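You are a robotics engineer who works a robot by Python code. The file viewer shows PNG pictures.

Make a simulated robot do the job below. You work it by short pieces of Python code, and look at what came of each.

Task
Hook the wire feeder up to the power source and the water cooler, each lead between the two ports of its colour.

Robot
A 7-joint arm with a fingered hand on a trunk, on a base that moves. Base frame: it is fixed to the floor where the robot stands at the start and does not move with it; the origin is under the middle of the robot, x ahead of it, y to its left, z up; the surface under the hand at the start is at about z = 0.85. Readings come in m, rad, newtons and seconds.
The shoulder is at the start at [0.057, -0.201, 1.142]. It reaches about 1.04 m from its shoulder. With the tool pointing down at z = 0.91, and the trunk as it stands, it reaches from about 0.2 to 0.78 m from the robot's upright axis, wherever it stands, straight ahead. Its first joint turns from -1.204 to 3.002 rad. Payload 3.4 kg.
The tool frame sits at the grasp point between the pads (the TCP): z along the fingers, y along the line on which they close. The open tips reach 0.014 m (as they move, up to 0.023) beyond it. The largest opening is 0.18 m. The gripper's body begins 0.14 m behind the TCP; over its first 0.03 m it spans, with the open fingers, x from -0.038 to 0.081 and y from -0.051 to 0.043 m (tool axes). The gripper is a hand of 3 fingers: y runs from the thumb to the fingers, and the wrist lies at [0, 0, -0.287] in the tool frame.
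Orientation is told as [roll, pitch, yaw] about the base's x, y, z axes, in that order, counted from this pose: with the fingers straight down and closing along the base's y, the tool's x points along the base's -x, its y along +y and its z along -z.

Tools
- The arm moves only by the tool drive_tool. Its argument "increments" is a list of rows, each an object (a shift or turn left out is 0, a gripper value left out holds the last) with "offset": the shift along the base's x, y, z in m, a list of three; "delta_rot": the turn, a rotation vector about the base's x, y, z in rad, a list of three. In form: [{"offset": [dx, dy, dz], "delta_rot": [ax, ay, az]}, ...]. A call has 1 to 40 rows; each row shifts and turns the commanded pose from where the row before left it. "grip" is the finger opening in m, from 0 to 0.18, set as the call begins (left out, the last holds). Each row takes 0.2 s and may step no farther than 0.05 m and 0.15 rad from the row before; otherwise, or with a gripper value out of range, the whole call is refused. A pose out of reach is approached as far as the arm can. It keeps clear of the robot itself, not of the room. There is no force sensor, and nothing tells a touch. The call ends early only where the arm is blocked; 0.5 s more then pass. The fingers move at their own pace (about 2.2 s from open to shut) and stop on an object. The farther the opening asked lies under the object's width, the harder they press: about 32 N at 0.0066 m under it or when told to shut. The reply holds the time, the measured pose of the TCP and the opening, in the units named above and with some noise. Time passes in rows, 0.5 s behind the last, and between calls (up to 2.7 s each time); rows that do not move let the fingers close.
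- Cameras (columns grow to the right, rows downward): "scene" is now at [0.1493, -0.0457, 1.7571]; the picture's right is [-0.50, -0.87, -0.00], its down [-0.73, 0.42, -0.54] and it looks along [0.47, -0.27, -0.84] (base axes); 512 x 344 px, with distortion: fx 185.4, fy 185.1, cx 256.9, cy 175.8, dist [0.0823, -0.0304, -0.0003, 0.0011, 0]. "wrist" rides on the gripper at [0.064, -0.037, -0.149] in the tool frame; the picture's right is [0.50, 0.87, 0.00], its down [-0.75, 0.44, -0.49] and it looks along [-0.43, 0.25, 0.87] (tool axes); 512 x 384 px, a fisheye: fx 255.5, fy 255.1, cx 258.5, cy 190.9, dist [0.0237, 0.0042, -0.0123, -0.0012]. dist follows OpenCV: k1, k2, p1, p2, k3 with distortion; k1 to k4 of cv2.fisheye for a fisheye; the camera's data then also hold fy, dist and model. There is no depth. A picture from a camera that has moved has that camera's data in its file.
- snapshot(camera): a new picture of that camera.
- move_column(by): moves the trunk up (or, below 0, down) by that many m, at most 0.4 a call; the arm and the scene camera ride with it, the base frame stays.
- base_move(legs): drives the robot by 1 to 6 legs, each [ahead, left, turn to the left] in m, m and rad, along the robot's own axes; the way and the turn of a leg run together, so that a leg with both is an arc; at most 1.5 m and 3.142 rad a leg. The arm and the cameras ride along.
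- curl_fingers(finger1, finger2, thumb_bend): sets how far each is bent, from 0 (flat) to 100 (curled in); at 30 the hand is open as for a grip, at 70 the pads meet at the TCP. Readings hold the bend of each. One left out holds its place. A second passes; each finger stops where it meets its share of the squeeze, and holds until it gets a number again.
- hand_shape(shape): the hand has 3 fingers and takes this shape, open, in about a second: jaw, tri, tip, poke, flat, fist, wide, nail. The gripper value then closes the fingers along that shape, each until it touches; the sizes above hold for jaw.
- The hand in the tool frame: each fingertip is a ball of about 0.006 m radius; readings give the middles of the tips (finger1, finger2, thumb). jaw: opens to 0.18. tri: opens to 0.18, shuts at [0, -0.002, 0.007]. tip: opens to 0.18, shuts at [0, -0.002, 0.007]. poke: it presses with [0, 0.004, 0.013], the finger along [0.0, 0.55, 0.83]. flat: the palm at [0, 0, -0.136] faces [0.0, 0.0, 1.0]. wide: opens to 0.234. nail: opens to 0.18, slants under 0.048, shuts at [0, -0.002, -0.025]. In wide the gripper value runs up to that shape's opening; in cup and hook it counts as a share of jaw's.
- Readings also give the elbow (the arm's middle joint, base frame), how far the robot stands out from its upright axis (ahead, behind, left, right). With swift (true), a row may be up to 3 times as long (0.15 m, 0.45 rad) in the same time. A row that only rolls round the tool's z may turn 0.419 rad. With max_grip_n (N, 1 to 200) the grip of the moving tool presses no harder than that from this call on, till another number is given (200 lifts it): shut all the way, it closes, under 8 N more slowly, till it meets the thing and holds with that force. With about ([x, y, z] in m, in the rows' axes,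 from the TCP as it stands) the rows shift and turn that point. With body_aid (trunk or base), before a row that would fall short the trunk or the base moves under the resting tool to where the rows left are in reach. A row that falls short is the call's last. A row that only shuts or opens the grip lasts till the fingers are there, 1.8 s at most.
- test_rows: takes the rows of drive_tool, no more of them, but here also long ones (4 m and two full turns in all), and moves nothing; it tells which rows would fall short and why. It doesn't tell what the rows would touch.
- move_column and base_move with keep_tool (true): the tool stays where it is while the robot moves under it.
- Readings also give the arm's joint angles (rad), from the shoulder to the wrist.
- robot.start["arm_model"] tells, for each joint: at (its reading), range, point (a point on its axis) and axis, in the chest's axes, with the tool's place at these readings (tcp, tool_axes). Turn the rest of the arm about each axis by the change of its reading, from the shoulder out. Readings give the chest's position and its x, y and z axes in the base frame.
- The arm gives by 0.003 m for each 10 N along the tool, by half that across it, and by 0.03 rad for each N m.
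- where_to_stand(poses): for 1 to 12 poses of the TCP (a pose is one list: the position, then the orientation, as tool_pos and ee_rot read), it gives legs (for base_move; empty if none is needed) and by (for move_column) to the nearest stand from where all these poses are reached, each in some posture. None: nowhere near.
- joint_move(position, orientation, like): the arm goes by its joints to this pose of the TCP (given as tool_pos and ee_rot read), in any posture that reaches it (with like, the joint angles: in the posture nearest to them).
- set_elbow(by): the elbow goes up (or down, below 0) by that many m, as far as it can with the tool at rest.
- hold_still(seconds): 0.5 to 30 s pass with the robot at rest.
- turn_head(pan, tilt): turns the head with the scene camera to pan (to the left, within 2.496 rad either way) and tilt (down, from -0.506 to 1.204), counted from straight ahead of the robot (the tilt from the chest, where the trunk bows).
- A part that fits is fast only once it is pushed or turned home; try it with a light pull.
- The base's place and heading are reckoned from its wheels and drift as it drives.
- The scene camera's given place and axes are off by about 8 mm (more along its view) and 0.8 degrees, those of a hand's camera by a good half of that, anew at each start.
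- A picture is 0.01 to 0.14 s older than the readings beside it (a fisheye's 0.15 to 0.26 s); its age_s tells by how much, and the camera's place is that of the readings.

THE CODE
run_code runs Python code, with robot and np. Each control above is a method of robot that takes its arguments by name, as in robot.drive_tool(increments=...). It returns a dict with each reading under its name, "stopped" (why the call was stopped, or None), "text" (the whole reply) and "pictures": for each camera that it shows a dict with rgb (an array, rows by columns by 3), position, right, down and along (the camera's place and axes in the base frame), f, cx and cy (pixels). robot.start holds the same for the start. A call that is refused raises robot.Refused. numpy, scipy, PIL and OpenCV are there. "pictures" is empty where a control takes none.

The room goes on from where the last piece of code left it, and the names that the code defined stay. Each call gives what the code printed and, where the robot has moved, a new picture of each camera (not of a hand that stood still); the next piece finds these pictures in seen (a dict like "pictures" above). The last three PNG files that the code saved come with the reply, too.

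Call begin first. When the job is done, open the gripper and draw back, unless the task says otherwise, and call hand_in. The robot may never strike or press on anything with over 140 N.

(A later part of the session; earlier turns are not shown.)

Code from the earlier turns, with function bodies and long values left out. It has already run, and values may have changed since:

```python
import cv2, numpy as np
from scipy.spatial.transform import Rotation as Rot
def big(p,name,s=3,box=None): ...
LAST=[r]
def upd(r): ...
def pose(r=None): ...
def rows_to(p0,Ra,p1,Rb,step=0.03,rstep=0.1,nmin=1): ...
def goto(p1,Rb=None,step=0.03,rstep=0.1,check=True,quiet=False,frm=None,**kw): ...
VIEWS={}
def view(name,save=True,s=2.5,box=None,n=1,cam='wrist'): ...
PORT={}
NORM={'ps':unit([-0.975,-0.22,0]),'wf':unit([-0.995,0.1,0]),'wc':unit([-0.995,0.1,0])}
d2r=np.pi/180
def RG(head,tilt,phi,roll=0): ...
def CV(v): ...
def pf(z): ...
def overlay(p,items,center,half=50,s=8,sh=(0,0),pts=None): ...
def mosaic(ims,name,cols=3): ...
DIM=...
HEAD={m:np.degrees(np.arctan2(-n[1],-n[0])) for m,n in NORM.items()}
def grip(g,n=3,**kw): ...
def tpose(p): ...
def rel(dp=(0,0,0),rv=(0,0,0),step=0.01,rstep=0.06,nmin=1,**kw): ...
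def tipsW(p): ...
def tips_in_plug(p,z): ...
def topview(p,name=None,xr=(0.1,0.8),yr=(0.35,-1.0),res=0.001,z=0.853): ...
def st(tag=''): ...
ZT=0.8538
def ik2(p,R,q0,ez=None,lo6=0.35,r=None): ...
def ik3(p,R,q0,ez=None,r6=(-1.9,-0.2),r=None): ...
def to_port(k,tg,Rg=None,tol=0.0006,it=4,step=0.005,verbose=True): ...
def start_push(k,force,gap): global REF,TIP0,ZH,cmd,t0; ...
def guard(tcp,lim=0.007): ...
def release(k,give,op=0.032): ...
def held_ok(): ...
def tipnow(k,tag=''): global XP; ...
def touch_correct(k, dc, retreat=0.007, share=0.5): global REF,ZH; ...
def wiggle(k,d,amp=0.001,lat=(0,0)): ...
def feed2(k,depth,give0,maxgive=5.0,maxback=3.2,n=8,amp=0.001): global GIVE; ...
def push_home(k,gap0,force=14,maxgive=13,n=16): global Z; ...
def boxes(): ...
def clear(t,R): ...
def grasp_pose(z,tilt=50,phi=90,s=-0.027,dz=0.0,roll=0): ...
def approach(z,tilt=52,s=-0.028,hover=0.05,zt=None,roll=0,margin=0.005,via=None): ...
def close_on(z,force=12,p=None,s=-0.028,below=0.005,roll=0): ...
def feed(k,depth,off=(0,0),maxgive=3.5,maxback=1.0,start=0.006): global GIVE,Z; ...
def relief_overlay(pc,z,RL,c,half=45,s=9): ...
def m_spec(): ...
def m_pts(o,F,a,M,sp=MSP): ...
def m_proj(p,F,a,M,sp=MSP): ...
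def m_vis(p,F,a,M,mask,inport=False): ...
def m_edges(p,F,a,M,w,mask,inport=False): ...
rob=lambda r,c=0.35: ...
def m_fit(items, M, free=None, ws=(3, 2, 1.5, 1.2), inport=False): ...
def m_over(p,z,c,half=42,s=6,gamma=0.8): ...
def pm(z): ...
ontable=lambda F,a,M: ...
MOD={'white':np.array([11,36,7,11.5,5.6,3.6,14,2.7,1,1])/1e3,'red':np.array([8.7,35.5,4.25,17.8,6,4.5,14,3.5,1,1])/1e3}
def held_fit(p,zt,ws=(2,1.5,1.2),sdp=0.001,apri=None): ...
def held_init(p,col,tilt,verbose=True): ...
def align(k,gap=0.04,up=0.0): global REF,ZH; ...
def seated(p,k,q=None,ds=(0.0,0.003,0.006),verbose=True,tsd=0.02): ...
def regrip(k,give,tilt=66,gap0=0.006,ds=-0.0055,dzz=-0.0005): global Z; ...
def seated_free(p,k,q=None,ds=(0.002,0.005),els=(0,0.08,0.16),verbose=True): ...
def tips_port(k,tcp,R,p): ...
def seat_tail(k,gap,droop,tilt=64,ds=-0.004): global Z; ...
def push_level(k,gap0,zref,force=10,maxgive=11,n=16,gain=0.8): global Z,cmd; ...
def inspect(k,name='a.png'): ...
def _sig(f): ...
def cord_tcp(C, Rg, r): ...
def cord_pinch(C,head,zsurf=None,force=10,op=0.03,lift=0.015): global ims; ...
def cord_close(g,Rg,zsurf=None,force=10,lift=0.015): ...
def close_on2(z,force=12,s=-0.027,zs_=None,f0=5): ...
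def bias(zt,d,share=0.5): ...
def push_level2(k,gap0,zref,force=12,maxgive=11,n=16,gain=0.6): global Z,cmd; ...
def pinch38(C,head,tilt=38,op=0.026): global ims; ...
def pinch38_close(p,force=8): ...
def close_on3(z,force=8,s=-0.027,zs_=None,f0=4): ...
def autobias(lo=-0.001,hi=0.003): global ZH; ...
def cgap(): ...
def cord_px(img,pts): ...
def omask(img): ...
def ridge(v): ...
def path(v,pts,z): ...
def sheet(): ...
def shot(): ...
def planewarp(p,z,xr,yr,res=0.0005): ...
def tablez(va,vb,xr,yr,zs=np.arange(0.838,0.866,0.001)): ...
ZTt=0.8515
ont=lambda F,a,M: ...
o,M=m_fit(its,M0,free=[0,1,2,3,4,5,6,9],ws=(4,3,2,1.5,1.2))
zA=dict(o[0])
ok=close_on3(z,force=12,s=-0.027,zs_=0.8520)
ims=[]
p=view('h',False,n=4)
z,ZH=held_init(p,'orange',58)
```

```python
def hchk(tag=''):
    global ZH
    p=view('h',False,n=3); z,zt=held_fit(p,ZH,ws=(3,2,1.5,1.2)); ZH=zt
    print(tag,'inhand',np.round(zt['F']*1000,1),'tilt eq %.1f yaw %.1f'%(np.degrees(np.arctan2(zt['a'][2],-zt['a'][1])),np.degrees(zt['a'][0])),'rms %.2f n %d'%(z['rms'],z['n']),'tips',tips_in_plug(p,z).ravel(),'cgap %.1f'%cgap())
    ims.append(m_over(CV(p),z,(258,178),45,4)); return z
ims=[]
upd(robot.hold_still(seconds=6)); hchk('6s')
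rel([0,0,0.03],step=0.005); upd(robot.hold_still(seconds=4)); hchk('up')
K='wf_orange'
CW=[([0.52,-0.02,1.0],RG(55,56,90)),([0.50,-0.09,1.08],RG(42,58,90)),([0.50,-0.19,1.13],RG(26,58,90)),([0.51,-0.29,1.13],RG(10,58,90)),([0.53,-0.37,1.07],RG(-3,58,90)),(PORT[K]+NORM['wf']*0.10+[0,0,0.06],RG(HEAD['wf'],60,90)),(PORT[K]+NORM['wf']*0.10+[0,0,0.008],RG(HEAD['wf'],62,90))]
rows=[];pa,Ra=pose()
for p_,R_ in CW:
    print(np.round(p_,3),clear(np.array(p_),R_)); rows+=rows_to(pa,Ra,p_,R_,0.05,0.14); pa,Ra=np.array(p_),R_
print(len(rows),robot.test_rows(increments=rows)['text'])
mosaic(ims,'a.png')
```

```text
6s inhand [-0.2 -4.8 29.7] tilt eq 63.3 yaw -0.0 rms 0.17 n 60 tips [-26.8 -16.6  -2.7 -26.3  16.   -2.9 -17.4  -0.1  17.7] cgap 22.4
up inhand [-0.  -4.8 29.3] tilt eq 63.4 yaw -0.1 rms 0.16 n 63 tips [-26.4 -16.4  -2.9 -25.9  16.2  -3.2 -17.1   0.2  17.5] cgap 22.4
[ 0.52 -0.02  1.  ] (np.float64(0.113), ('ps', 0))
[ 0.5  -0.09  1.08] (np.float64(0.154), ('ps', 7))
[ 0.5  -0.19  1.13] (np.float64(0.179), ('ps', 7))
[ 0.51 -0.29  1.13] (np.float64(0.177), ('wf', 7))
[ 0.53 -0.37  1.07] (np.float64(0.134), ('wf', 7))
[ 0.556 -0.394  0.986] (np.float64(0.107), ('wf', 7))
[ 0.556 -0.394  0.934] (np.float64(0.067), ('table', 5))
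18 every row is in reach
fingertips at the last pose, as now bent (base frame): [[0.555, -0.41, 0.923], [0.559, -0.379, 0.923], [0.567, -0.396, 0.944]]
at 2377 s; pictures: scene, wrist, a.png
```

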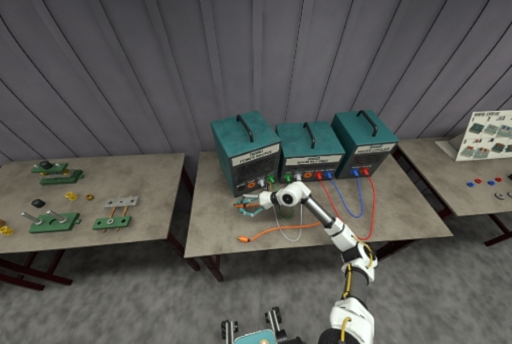

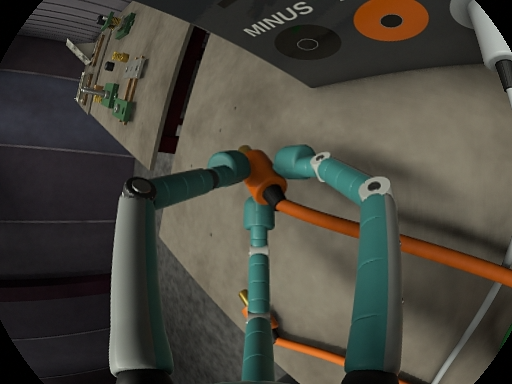

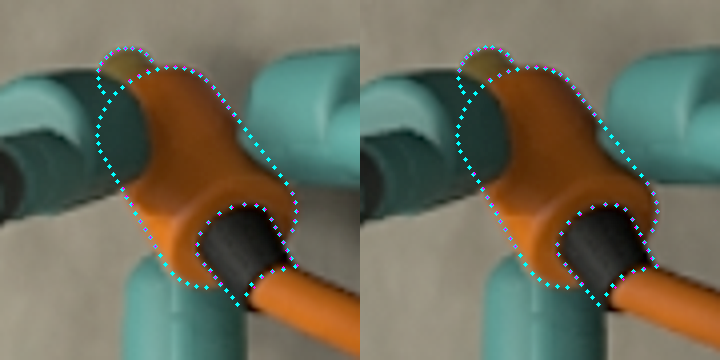

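```python
CW=[([0.51,-0.03,1.0],RG(58,54,90)),([0.49,-0.09,1.11],RG(48,56,90)),([0.47,-0.17,1.20],RG(36,58,90)),([0.455,-0.28,1.24],RG(22,58,90)),([0.45,-0.39,1.23],RG(8,58,90)),([0.46,-0.45,1.14],RG(-2,58,90)),([0.50,-0.44,1.04],RG(-6,58,90))]
rows=[];pa,Ra=pose()
for p_,R_ in CW:
    rows+=rows_to(pa,Ra,p_,R_,0.05,0.14); pa,Ra=np.array(p_),R_
print(len(rows),robot.test_rows(increments=rows)['text'])
ims=[]; L=[]
def shot():
    s=view('S',False,cam='scene'); L.append(cv2.resize(s['rgb'][130:270,210:400],None,fx=3,fy=3,interpolation=cv2.INTER_CUBIC))
for i in range(3):
    goto(*CW[i],step=0.008,rstep=0.03,quiet=True); hchk(str(i)); shot(); print(LAST[0]['joint angles'],LAST[0]['elbow'])
    if not held_ok(): break
mosaic(L,'a.png'); mosaic(ims,'b.png')
```

```text
20 every row is in reach
fingertips at the last pose, as now bent (base frame): [[0.498, -0.457, 1.029], [0.501, -0.426, 1.029], [0.511, -0.443, 1.049]]
0 inhand [ 0.2 -4.8 29.1] tilt eq 63.9 yaw -0.0 rms 0.17 n 59 tips [-26.2 -16.3  -3.2 -25.7  16.3  -3.6 -17.    0.4  17.3] cgap 22.4
[1.051, 0.913, -0.649, 1.838, -1.578, 1.129, -0.335] [0.1548, -0.4447, 1.0101]
1 inhand [ 0.2 -4.8 28.9] tilt eq 63.6 yaw -0.1 rms 0.18 n 59 tips [-26.  -16.2  -3.2 -25.5  16.4  -3.6 -16.8   0.5  17.2] cgap 22.4
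[1.18, 1.049, -0.538, 1.93, -1.534, 1.211, -0.099] [0.1326, -0.4785, 1.0639]
2 inhand [ 0.3 -4.9 28.8] tilt eq 63.6 yaw -0.1 rms 0.18 n 58 tips [-26.  -16.1  -3.4 -25.5  16.5  -3.6 -16.7   0.4  17.1] cgap 22.4
[1.33, 1.175, -0.456, 1.925, -1.508, 1.346, 0.075] [0.1036, -0.5022, 1.111]
at 2391 s; pictures: scene, wrist, a.png, b.png
```

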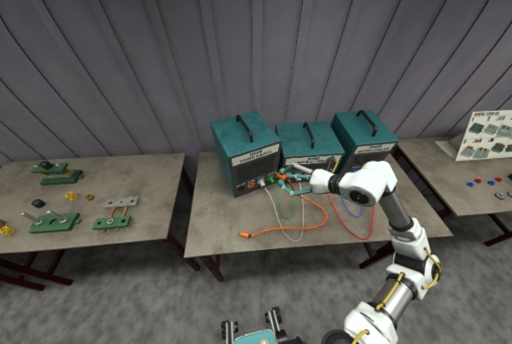

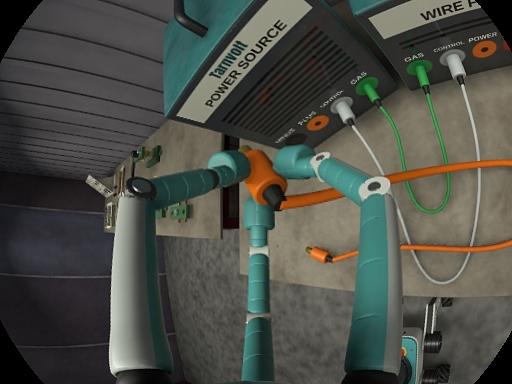

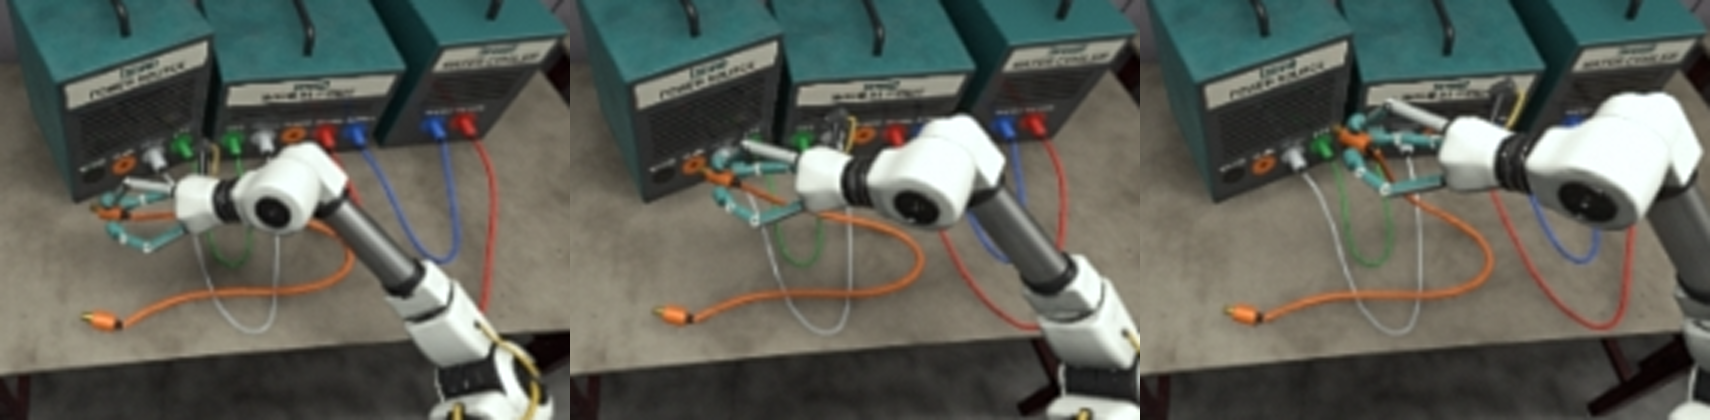

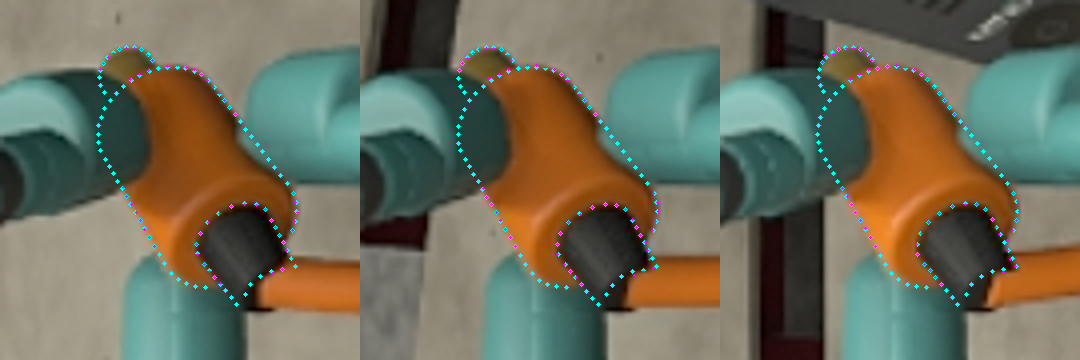

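```python
ims=[]; L=[]
for i in range(3,7):
    goto(*CW[i],step=0.008,rstep=0.03,quiet=True); hchk(str(i)); shot(); print(LAST[0]['joint angles'],LAST[0]['elbow'])
    if not held_ok(): break
mosaic(L,'a.png',2); mosaic(ims,'b.png',4)
```

```text
3 inhand [ 0.7 -4.9 28.1] tilt eq 64.4 yaw 0.2 rms 0.16 n 57 tips [-25.3 -15.8  -3.9 -24.9  16.8  -4.3 -16.4   0.9  16.6] cgap 22.4
[1.358, 1.344, -0.382, 1.88, -1.52, 1.405, 0.14] [0.0445, -0.5246, 1.1366]
4 inhand [ 0.7 -4.6 27.9] tilt eq 65.3 yaw -0.1 rms 0.18 n 57 tips [-25.  -15.6  -4.2 -24.4  17.   -4.5 -16.3   0.9  16.5] cgap 22.4
[1.196, 1.625, -0.382, 1.848, -1.487, 1.22, 0.154] [-0.0523, -0.536, 1.1707]
5 inhand [-0.  -4.9 29.3] tilt eq 65.5 yaw -0.0 rms 0.19 n 57 tips [-25.8 -15.6  -2.7 -26.3  17.   -3.1 -19.    0.1  16.6] cgap 20.7
[1.138, 1.85, -0.677, 1.92, -1.538, 0.853, 0.26] [-0.1191, -0.5266, 1.2101]
6 inhand [-0.3 -5.3 29.4] tilt eq 63.9 yaw -0.8 rms 0.18 n 53 tips [-26.3 -15.5  -2.3 -25.3  17.3  -2.7 -18.7   0.2  16.7] cgap 20.4
[1.063, 1.731, -0.792, 1.983, -1.934, 0.759, 0.602] [-0.077, -0.5355, 1.1835]
at 2409 s; pictures: scene, wrist, a.png, b.png
```

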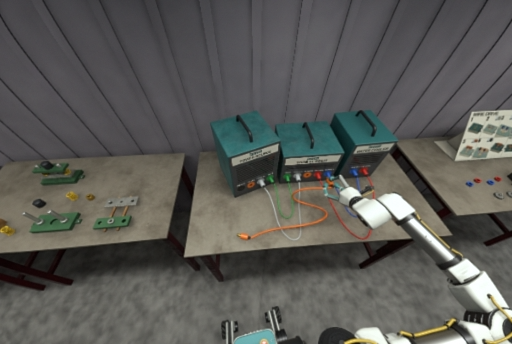

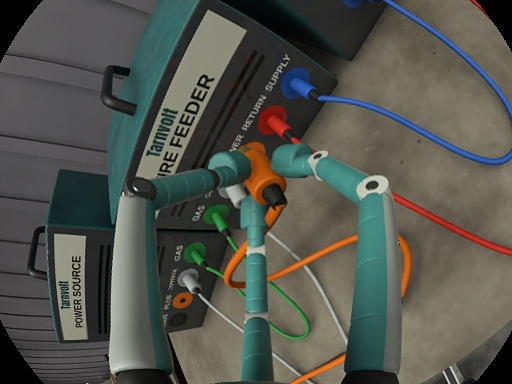

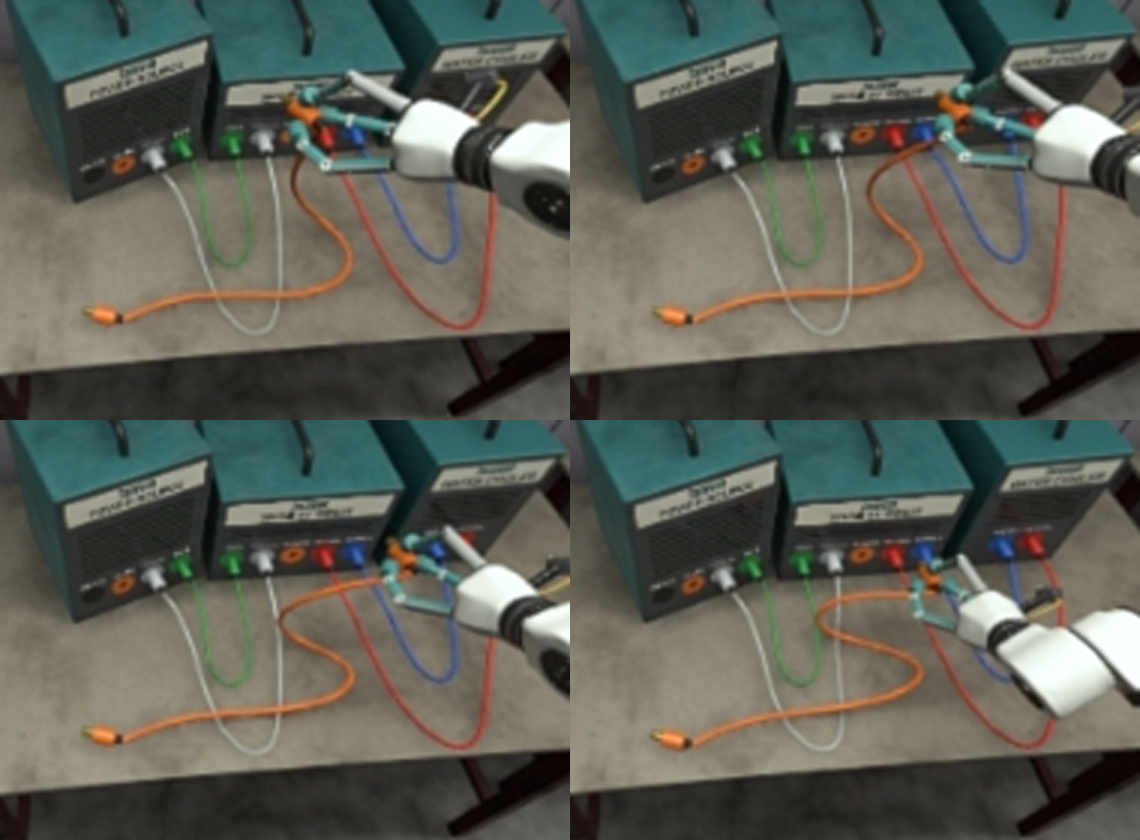

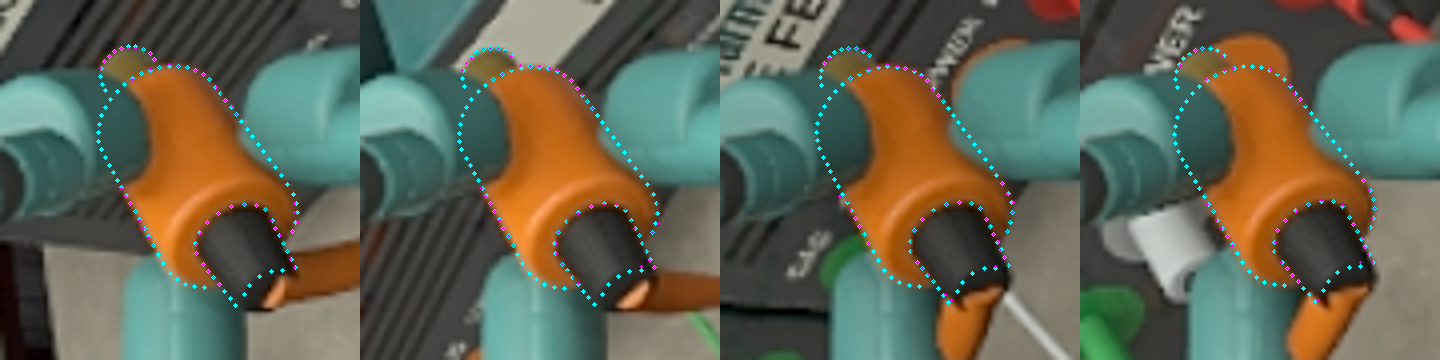

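```python
CW=[([0.46,-0.52,1.10],RG(-15,58,90)),([0.41,-0.62,1.14],RG(-27,58,90)),([0.37,-0.72,1.17],RG(-38,58,90)),([0.36,-0.68,1.06],RG(-35,58,90)),([0.39,-0.60,1.0],RG(-26,58,90)),([0.46,-0.50,0.99],RG(-14,58,90)),([0.53,-0.41,0.97],RG(-6,60,90))]
rows=[];pa,Ra=pose()
for p_,R_ in CW:
    print(clear(np.array(p_),R_)); rows+=rows_to(pa,Ra,p_,R_,0.05,0.14); pa,Ra=np.array(p_),R_
tx=robot.test_rows(increments=rows)['text']; print(len(rows),tx)
ims=[]; L=[]
def shot():
    s=view('S',False,cam='scene'); L.append(cv2.resize(s['rgb'][130:270,225:435],None,fx=2.8,fy=2.8,interpolation=cv2.INTER_CUBIC))
if 'every row' in tx:
  for i in range(3):
    goto(*CW[i],step=0.008,rstep=0.03,quiet=True); hchk(str(i)); shot(); print(LAST[0]['joint angles'],LAST[0]['elbow'])
    if not held_ok(): break
  mosaic(L,'a.png',3); mosaic(ims,'b.png',4)
```

```text
(np.float64(0.192), ('wf', 7))
(np.float64(0.228), ('wc', 7))
(np.float64(0.263), ('wc', 7))
(np.float64(0.198), ('table', 5))
(np.float64(0.138), ('table', 5))
(np.float64(0.128), ('table', 5))
(np.float64(0.106), ('table', 5))
21 every row is in reach
fingertips at the last pose, as now bent (base frame): [[0.53, -0.426, 0.96], [0.533, -0.393, 0.96], [0.541, -0.411, 0.978]]
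0 inhand [-0.  -4.9 29.2] tilt eq 65.0 yaw -0.5 rms 0.21 n 56 tips [-25.8 -15.4  -2.5 -25.   17.4  -3.  -18.7   0.4  16.6] cgap 20.4
[1.119, 1.862, -0.744, 1.915, -1.787, 0.852, 0.531] [-0.1212, -0.5274, 1.2098]
1 inhand [-0.1 -4.1 29.8] tilt eq 66.4 yaw -0.3 rms 0.23 n 57 tips [-25.9 -15.5  -2.1 -25.2  17.3  -2.6 -19.2  -0.1  16.3] cgap 19.6
[1.126, 1.993, -0.74, 1.813, -1.744, 0.885, 0.534] [-0.1623, -0.5114, 1.2364]
2 inhand [-0.1 -3.5 30.1] tilt eq 67.4 yaw -0.4 rms 0.20 n 59 tips [-26.  -15.5  -2.  -25.3  17.3  -2.3 -19.7  -0.3  16.6] cgap 19.6
[1.103, 2.018, -0.703, 1.642, -1.759, 0.948, 0.531] [-0.1661, -0.5092, 1.2461]
at 2426 s; pictures: scene, wrist, a.png, b.png
```

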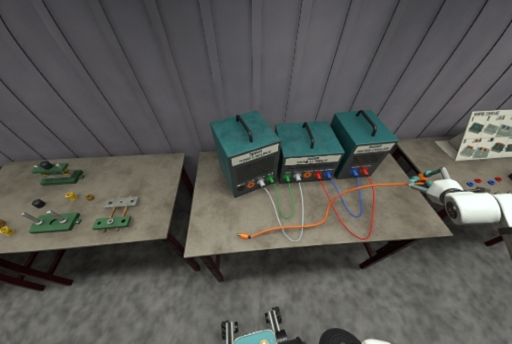

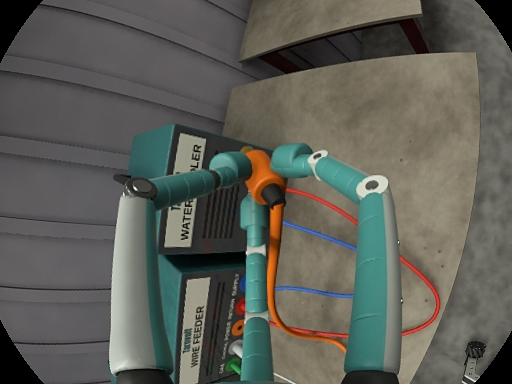

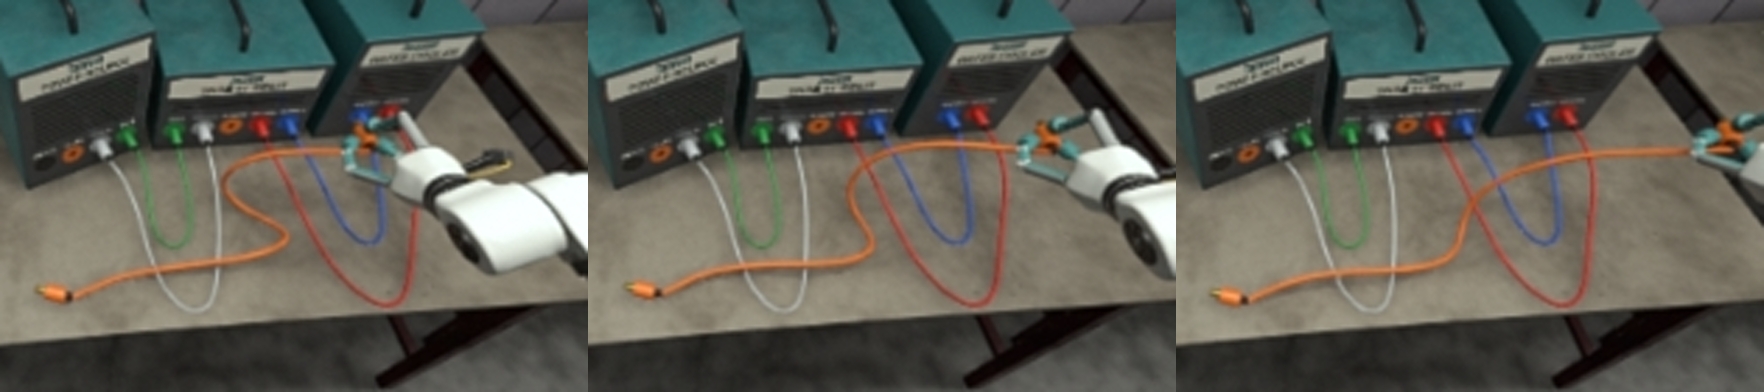

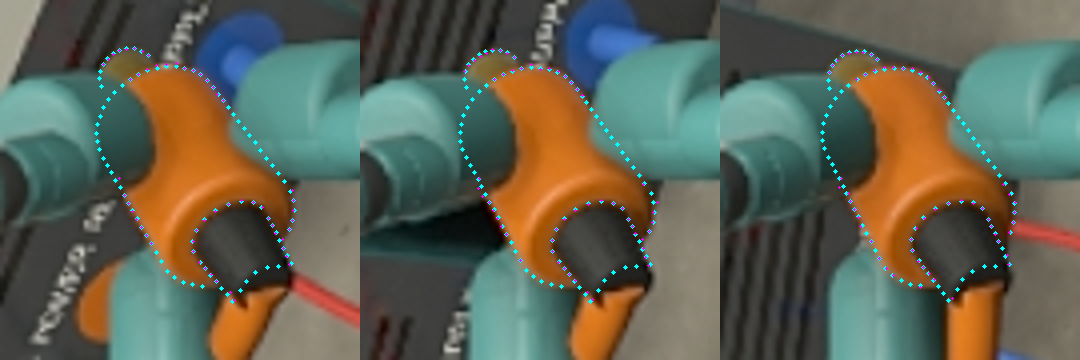

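```python
CW=[([0.37,-0.78,1.06],RG(-46,60,90)),([0.37,-0.83,0.96],RG(-52,60,90))]
rows=[];pa,Ra=pose()
for p_,R_ in CW:
    print(clear(np.array(p_),R_)); rows+=rows_to(pa,Ra,p_,R_,0.05,0.14); pa,Ra=np.array(p_),R_
tx=robot.test_rows(increments=rows)['text']; print(len(rows),tx)
ims=[]; L=[]
if 'every row' in tx:
  for i in range(2):
    goto(*CW[i],step=0.008,rstep=0.03,quiet=True); hchk(str(i)); shot(); print(LAST[0]['joint angles'],LAST[0]['elbow'])
    if not held_ok(): break
  mosaic(ims,'b.png',4)
  s=view('S',False,cam='scene',n=2); topview(CV(s),'top.png',xr=(0.15,0.75),yr=(0.2,-1.05),res=0.001,z=ZT+0.005);
```

```text
(np.float64(0.196), ('table', 5))
(np.float64(0.096), ('table', 5))
6 every row is in reach
fingertips at the last pose, as now bent (base frame): [[0.358, -0.843, 0.951], [0.384, -0.822, 0.951], [0.376, -0.84, 0.968]]
0 inhand [-0.4 -3.7 30.1] tilt eq 67.0 yaw -1.0 rms 0.17 n 59 tips [-26.2 -15.5  -1.8 -25.2  17.2  -2.3 -19.6  -0.2  16.6] cgap 19.6
[1.075, 1.984, -0.944, 1.63, -2.035, 0.744, 0.831] [-0.1534, -0.5139, 1.2321]
1 inhand [-0.4 -3.2 30. ] tilt eq 66.4 yaw -1.8 rms 0.19 n 59 tips [-26.1 -15.2  -1.4 -25.4  16.8  -1.7 -20.5   0.3  16.4] cgap 18.5
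[1.044, 1.864, -1.086, 1.525, -2.288, 0.688, 1.105] [-0.116, -0.5304, 1.2038]
at 2440 s; pictures: scene, wrist, b.png, top.png
```

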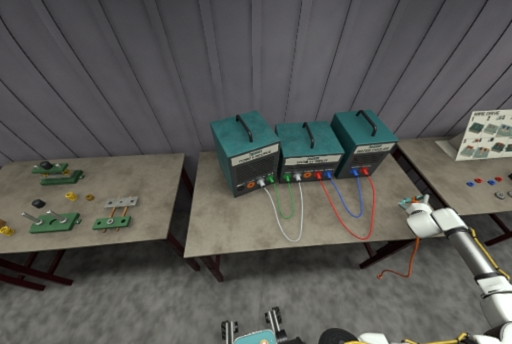

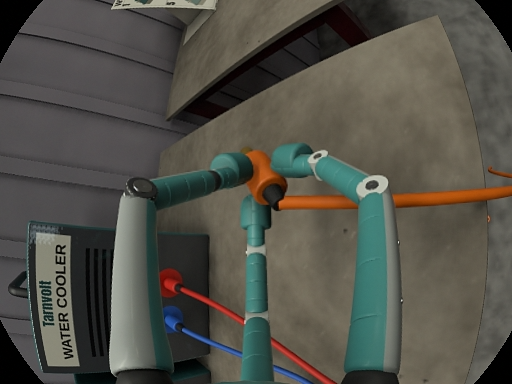

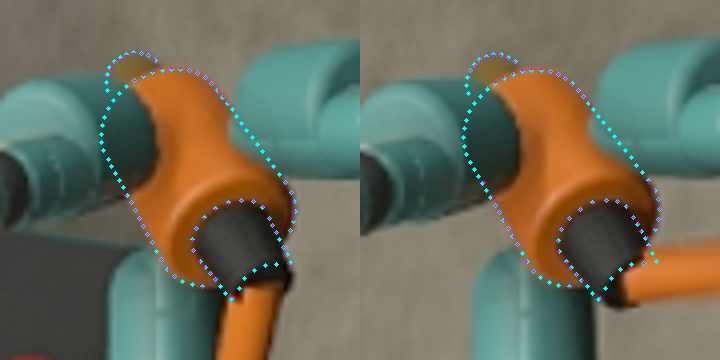

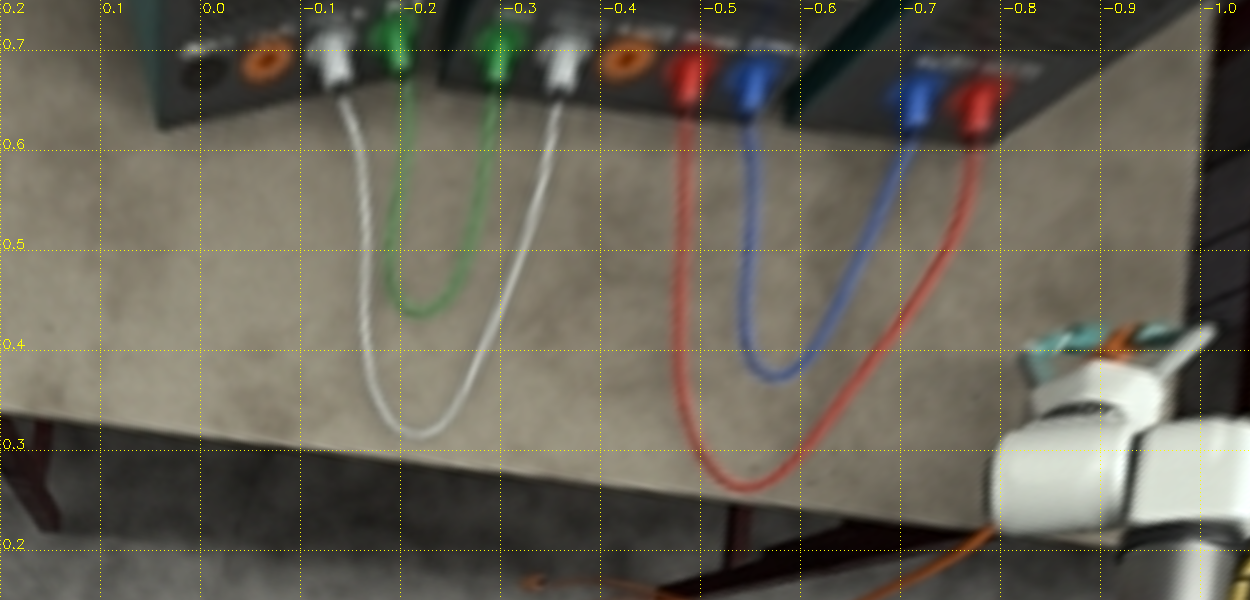

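```python
ims=[]
goto([0.375,-0.835,0.905],RG(-40,60,90),step=0.008,rstep=0.03,quiet=True)
goto([0.38,-0.84,0.882],RG(-20,60,90),step=0.006,rstep=0.03,quiet=True)
z=hchk('low'); print(pm(z),LAST[0]['joint angles'],LAST[0]['elbow'],held_ok(),tipsW(VIEWS['h'])[:,2])
mosaic(ims,'b.png',4)
s=view('S',False,cam='scene',n=1); big(s,'a.png',4,(320,160,500,320))
```

```text
low inhand [-0.2 -0.6 29.8] tilt eq 69.7 yaw -0.9 rms 0.21 n 63 tips [-25.3 -16.1  -1.2 -24.2  16.6  -1.  -20.7  -0.1  16.5] cgap 17.9
F=[ 0.4051 -0.8473  0.8657] head=-18.9 elev=-9.8 rms=0.21 n=63 [2.138, 1.878, -2.255, 1.131, -0.707, 0.396, -1.025] [-0.1331, -0.5252, 1.0826] True [0.8689 0.8689 0.8855]
at 2454 s; pictures: scene, wrist, b.png, a.png
```

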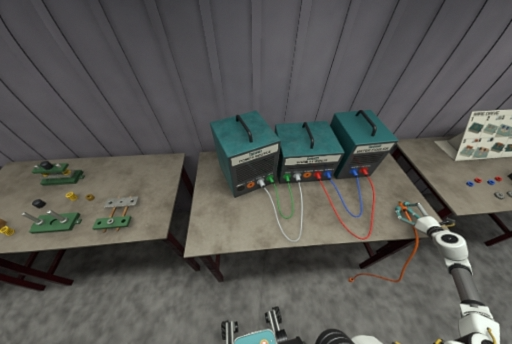

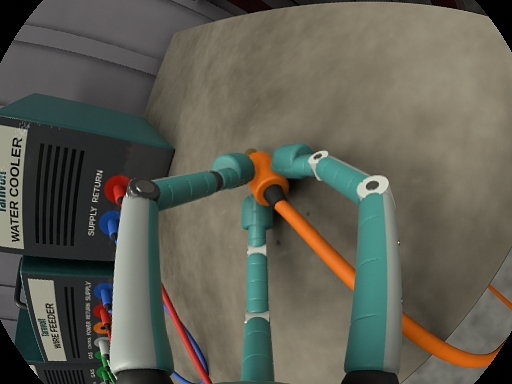

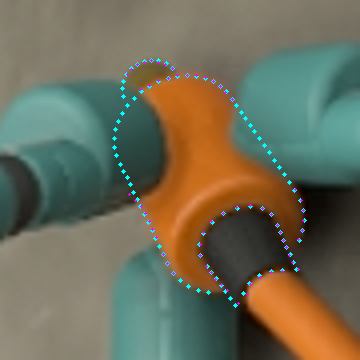

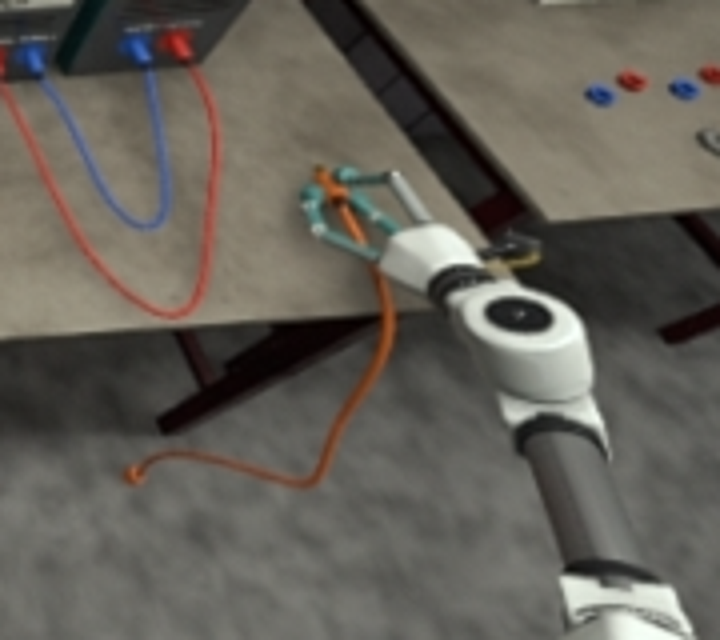

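```python
ims=[]
def hchk2(tag=''):
    global ZH
    p=view('h',False,n=2); z,zt=held_fit(p,ZH,ws=(4,3,2,1.5,1.2),sdp=0); ZH=zt
    print(tag,'tcp z %.4f'%tpose(p)[0][2],'tipz',tipsW(p)[:,2],'Fz %.4f el %.1f'%(z['F'][2],z['elev']),'rms %.2f n %d'%(z['rms'],z['n']),'tips',tips_in_plug(p,z).ravel(),np.round(np.array(LAST[0]['fingertips'])*1000,1).ravel())
    ims.append(m_over(CV(p),z,(258,178),45,4)); return z
for i in range(3):
    rel([0,0,-0.002],step=0.002); z=hchk2(str(i))
mosaic(ims,'b.png',4)
```

```text
0 tcp z 0.8813 tipz [0.87   0.8705 0.886 ] Fz 0.8663 el -10.2 rms 0.21 n 62 tips [-25.5 -15.9  -0.8 -24.6  16.   -0.2 -20.4  -0.1  16.3] [ 16.2   9.2   6.7 -15.7   8.6   6.7   0.3  -8.5   5.3]
1 tcp z 0.8779 tipz [0.8666 0.8671 0.8826] Fz 0.8629 el -10.5 rms 0.22 n 62 tips [-25.5 -15.9  -0.9 -24.6  16.   -0.3 -20.5  -0.1  16.3] [ 16.2   9.2   6.7 -15.7   8.6   6.7   0.3  -8.5   5.3]
2 tcp z 0.8775 tipz [0.8662 0.8666 0.8821] Fz 0.8642 el -7.2 rms 0.18 n 62 tips [-25.2 -15.7  -1.2 -24.3  16.2  -0.7 -19.2   0.1  15.6] [ 16.2   9.2   6.7 -15.7   8.6   6.7   0.3  -8.5   5.3]
at 2463 s; pictures: scene, wrist, b.png
```

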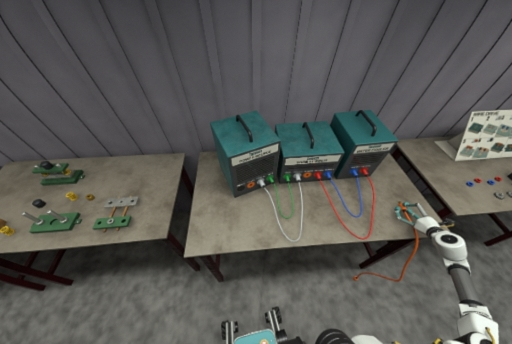

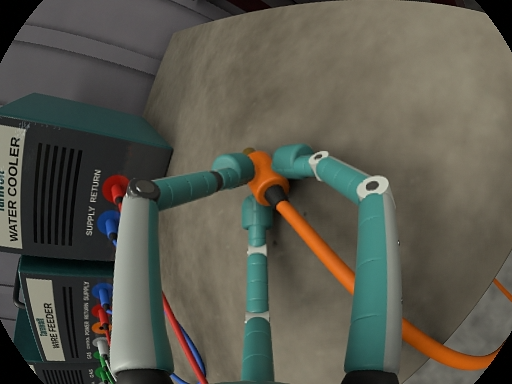

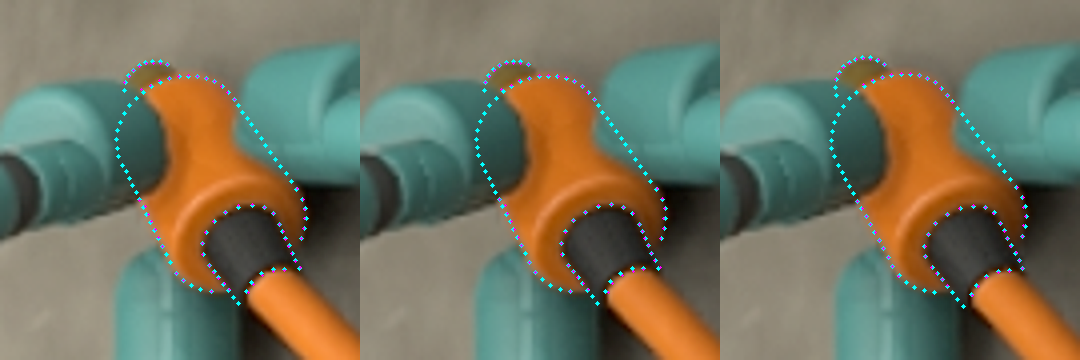

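```python
ims=[]
grip(0.0,max_grip_n=7); z=hchk2('g')
for i in range(3):
    rel([0,0,-0.002],step=0.002); z=hchk2(str(i))
mosaic(ims,'b.png',4)
```

```text
g tcp z 0.8769 tipz [0.8663 0.865  0.8836] Fz 0.8643 el -7.6 rms 0.20 n 61 tips [-25.1 -15.7  -1.3 -25.   17.7  -2.5 -18.3   0.8  17.1] [ 16.3   8.4   6.9 -17.1   9.8   6.7  -0.4 -11.    5.7]
0 tcp z 0.8761 tipz [0.8655 0.8657 0.8828] Fz 0.8650 el -4.6 rms 0.20 n 63 tips [-25.1 -15.8  -1.6 -24.6  17.6  -1.3 -17.5   0.8  16.4] [ 16.3   8.4   6.9 -17.1   8.2   6.6  -0.4 -11.    5.7]
1 tcp z 0.8759 tipz [0.8652 0.8654 0.8825] Fz 0.8655 el -3.2 rms 0.19 n 64 tips [-25.1 -15.8  -1.7 -24.6  17.6  -1.4 -17.1   0.8  16.1] [ 16.3   8.4   6.9 -17.1   8.2   6.6  -0.4 -11.    5.7]
2 tcp z 0.8724 tipz [0.8617 0.862  0.8791] Fz 0.8629 el -0.6 rms 0.18 n 63 tips [-25.8 -16.   -1.4 -25.5  17.4  -1.2 -17.1   0.6  16.1] [ 16.3   8.4   6.9 -17.1   8.2   6.6  -0.4 -11.    5.7]
at 2468 s; pictures: scene, wrist, b.png
```

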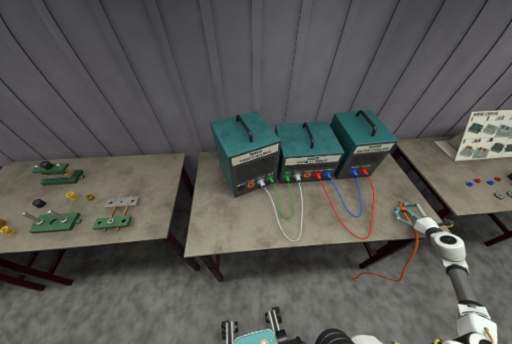

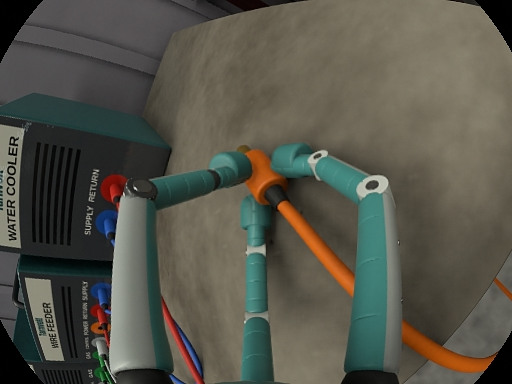

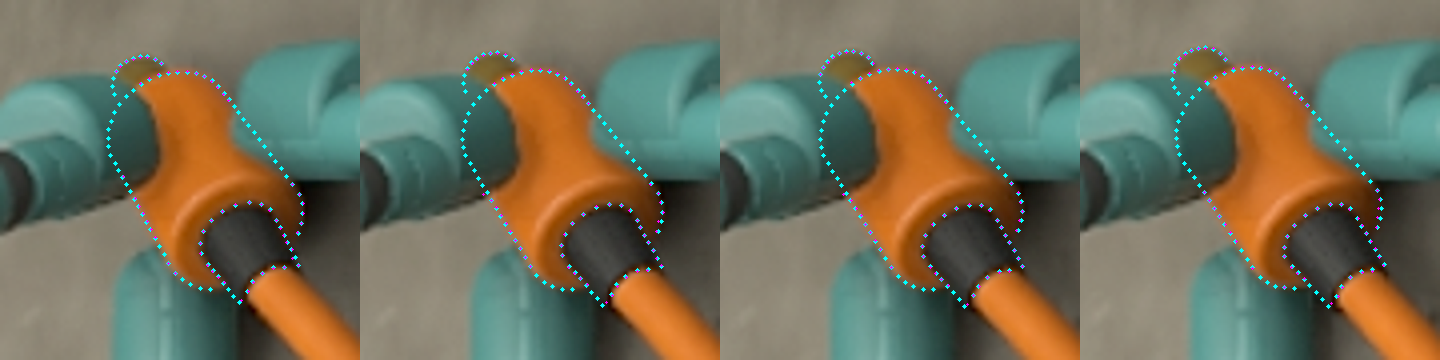

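```python
ims=[]
grip(0.0,max_grip_n=4); z=hchk2('g4')
rel([0,0,-0.002],step=0.002); z=hchk2('dn')
grip(0.0,max_grip_n=3); z=hchk2('g3')
mosaic(ims,'b.png',4); print(LAST[0]['bend'],LAST[0]['opening'])
```

```text
g4 tcp z 0.8727 tipz [0.8634 0.8623 0.8813] Fz 0.8645 el -0.2 rms 0.16 n 64 tips [-24.6 -16.2  -1.2 -25.1  17.8  -2.3 -15.    1.2  16.8] [ 16.8   6.7   7.  -17.1   8.2   6.6  -0.7 -13.5   6.2]
dn tcp z 0.8716 tipz [0.8624 0.8626 0.8803] Fz 0.8638 el -0.2 rms 0.16 n 63 tips [-25.3 -16.4  -1.5 -24.6  16.8  -1.3 -14.9   0.4  16.4] [ 16.8   6.7   7.  -16.4   6.2   7.3   0.  -14.    7. ]
g3 tcp z 0.8715 tipz [0.8614 0.8625 0.8802] Fz 0.8636 el -0.1 rms 0.18 n 65 tips [-25.6 -16.6  -2.3 -24.7  16.8  -1.2 -15.1   0.3  16.5] [ 17.    7.5   7.4 -16.4   6.2   7.3   0.  -14.    7. ]
[65.0, 65.0, 66.0] 0.0212
at 2473 s; pictures: scene, wrist, b.png
```

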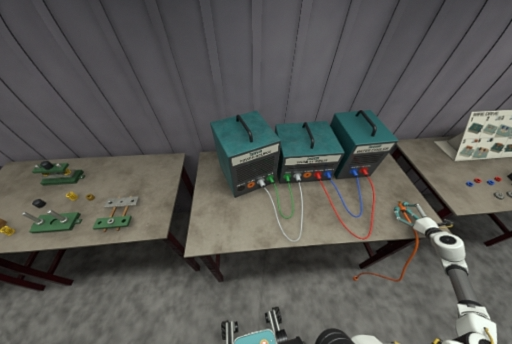

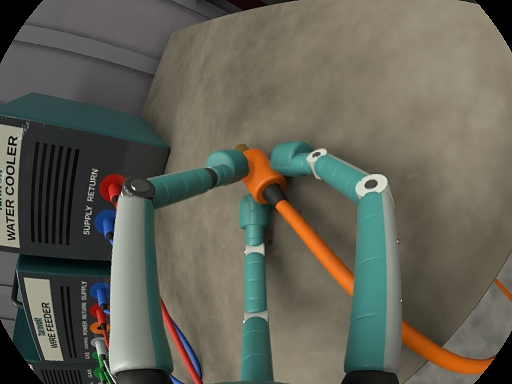

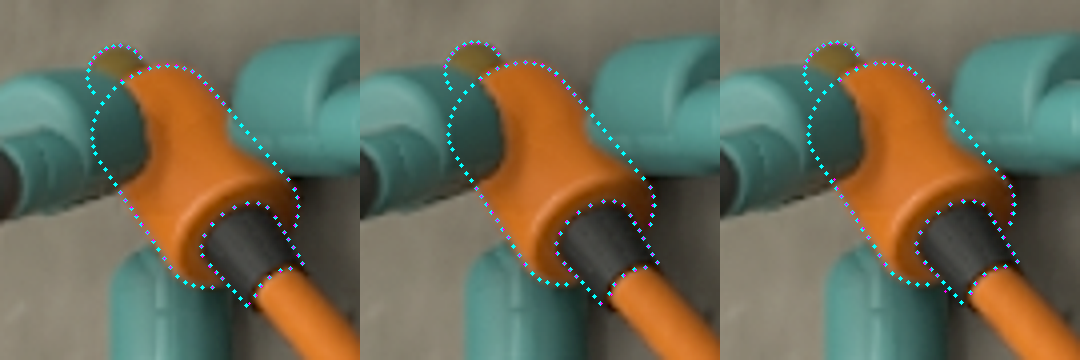

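```python
ims=[]
t,R=pose(); th=R@np.array(LAST[0]['fingertips'][2]); ax=np.array([-np.sin(-20*d2r),np.cos(-20*d2r),0])
rv=ax*7*d2r
print('new z axis',Rot.from_rotvec(rv).apply(R[:,2]),'old',R[:,2])
rel(th-Rot.from_rotvec(rv).apply(th)+[0,0,-0.001],rv,step=0.002,rstep=0.03); z=hchk2('tilt'); print(LAST[0]['joint angles'])
mosaic(ims,'b.png',4)
```

```text
new z axis [ 0.7521 -0.2736 -0.5996] old [ 0.8151 -0.2966 -0.4976]
tilt tcp z 0.8729 tipz [0.8625 0.8629 0.8809] Fz 0.8647 el -0.1 rms 0.17 n 67 tips [-26.3 -16.7  -2.2 -25.5  18.6  -1.9 -13.9   0.3  16.2] [ 17.    7.5   7.4 -18.3   7.1   7.2  -0.2 -14.5   6.2]
[1.995, 1.808, -2.155, 1.072, -0.796, 0.476, -0.876]
at 2474 s; pictures: scene, wrist, b.png
```

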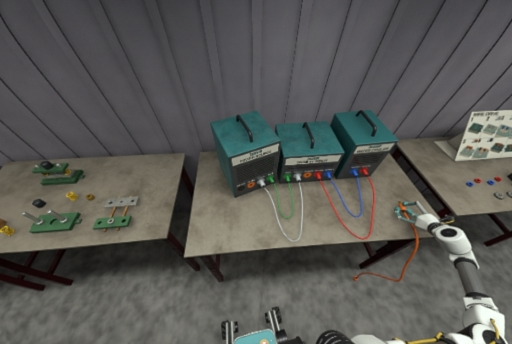

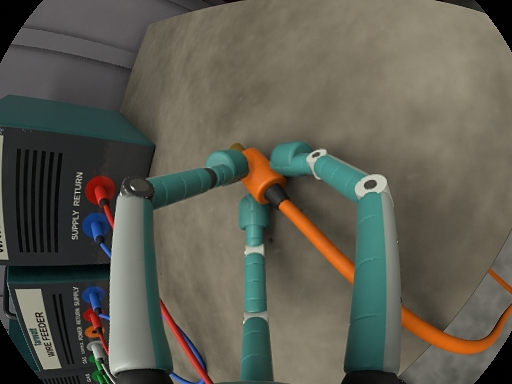

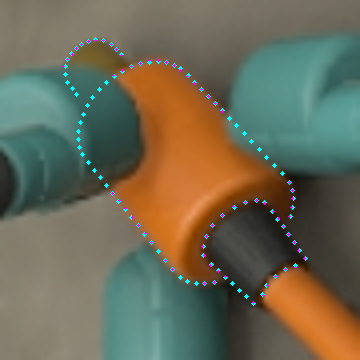

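```python
ims=[]
upd(robot.drive_tool(increments=[{"offset":[0,0,-0.0015]},{"offset":[0,0,-0.001]},{"offset":[0,0,0]}],grip=0.025,max_grip_n=6)); z=hchk2('open'); print(LAST[0]['opening'],z['F'])
mosaic(ims,'b.png',4)
```

```text
open tcp z 0.8715 tipz [0.86   0.8607 0.8808] Fz 0.8651 el 0.0 rms 0.17 n 69 tips [-28.  -18.2  -5.1 -27.3  18.8  -4.4 -13.   -0.2  15.7] [ 18.    8.6   8.  -19.    8.    7.2  -0.3 -16.9   7.3]
0.025 [ 0.4046 -0.8484  0.8651]
at 2477 s; pictures: scene, wrist, b.png
```

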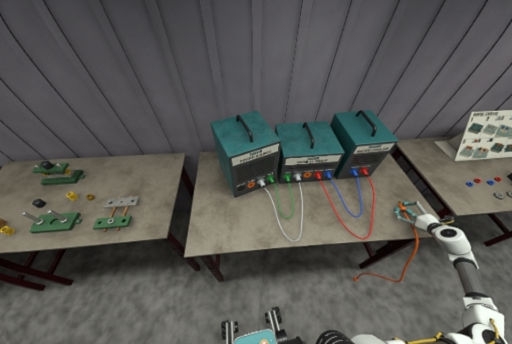

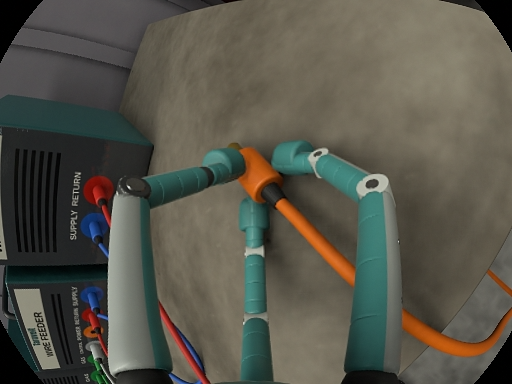

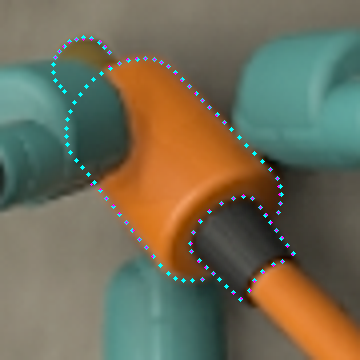

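```python
ims=[]
grip(0.0,n=1,max_grip_n=4); z=hchk2('shut'); print(LAST[0]['opening'],z['F'],LAST[0]['bend'])
mosaic(ims,'b.png',4)
```

```text
shut tcp z 0.8710 tipz [0.8617 0.8605 0.8808] Fz 0.8650 el 0.0 rms 0.17 n 67 tips [-28.2 -16.5  -3.3 -26.8  17.4  -4.5 -14.6  -1.2  15.7] [ 16.    6.8   6.7 -18.    7.2   7.6   0.5 -16.5   5.9]
0.0242 [ 0.4051 -0.8488  0.865 ] [65.0, 64.0, 65.0]
at 2478 s; pictures: scene, wrist, b.png
```

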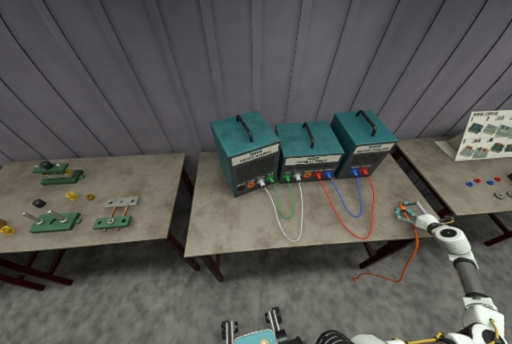

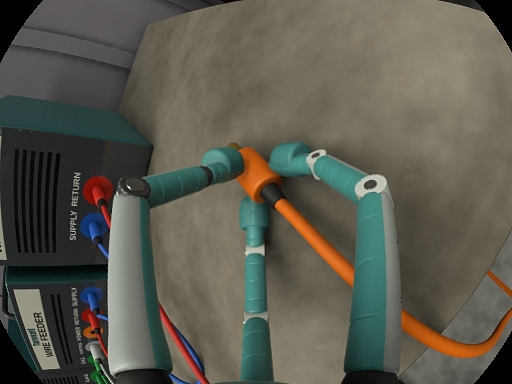

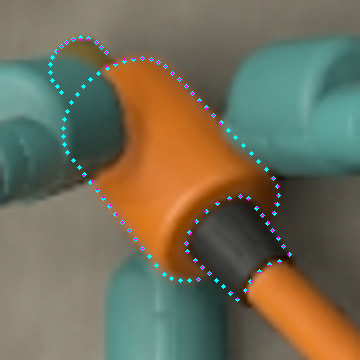

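```python
ims=[]
grip(0.016,max_grip_n=14); z=hchk2('g16'); print(LAST[0]['opening'])
rel([0,0,0.006],step=0.002); z=hchk2('unload')
rel([0,0,0.008],step=0.002); z=hchk2('lift'); print(LAST[0]['opening'],np.degrees(np.arctan2(ZH['a'][2],-ZH['a'][1])))
mosaic(ims,'b.png',4)
```

```text
g16 tcp z 0.8712 tipz [0.8628 0.8617 0.8806] Fz 0.8652 el -0.1 rms 0.17 n 61 tips [-27.1 -15.8  -2.5 -26.1  16.   -3.5 -14.7  -1.1  15.3] [ 15.3   5.8   6.6 -16.5   6.3   7.2   0.4 -15.8   5.7]
0.0239
unload tcp z 0.8729 tipz [0.8644 0.8636 0.8822] Fz 0.8651 el -5.2 rms 0.17 n 61 tips [-26.  -16.2  -3.  -25.1  17.5  -3.7 -15.9  -0.6  15.8] [ 15.3   5.8   6.6 -18.4   5.9   7.4  -0.3 -15.5   5.2]
lift tcp z 0.8811 tipz [0.8729 0.8719 0.8904] Fz 0.8725 el -6.4 rms 0.21 n 62 tips [-25.5 -15.7  -2.5 -25.5  16.4  -3.5 -16.   -0.3  16.2] [ 15.2   5.3   6.8 -16.9   6.4   6.7  -0.3 -15.5   5.2]
0.0231 59.5641932686957
at 2483 s; pictures: scene, wrist, b.png
```

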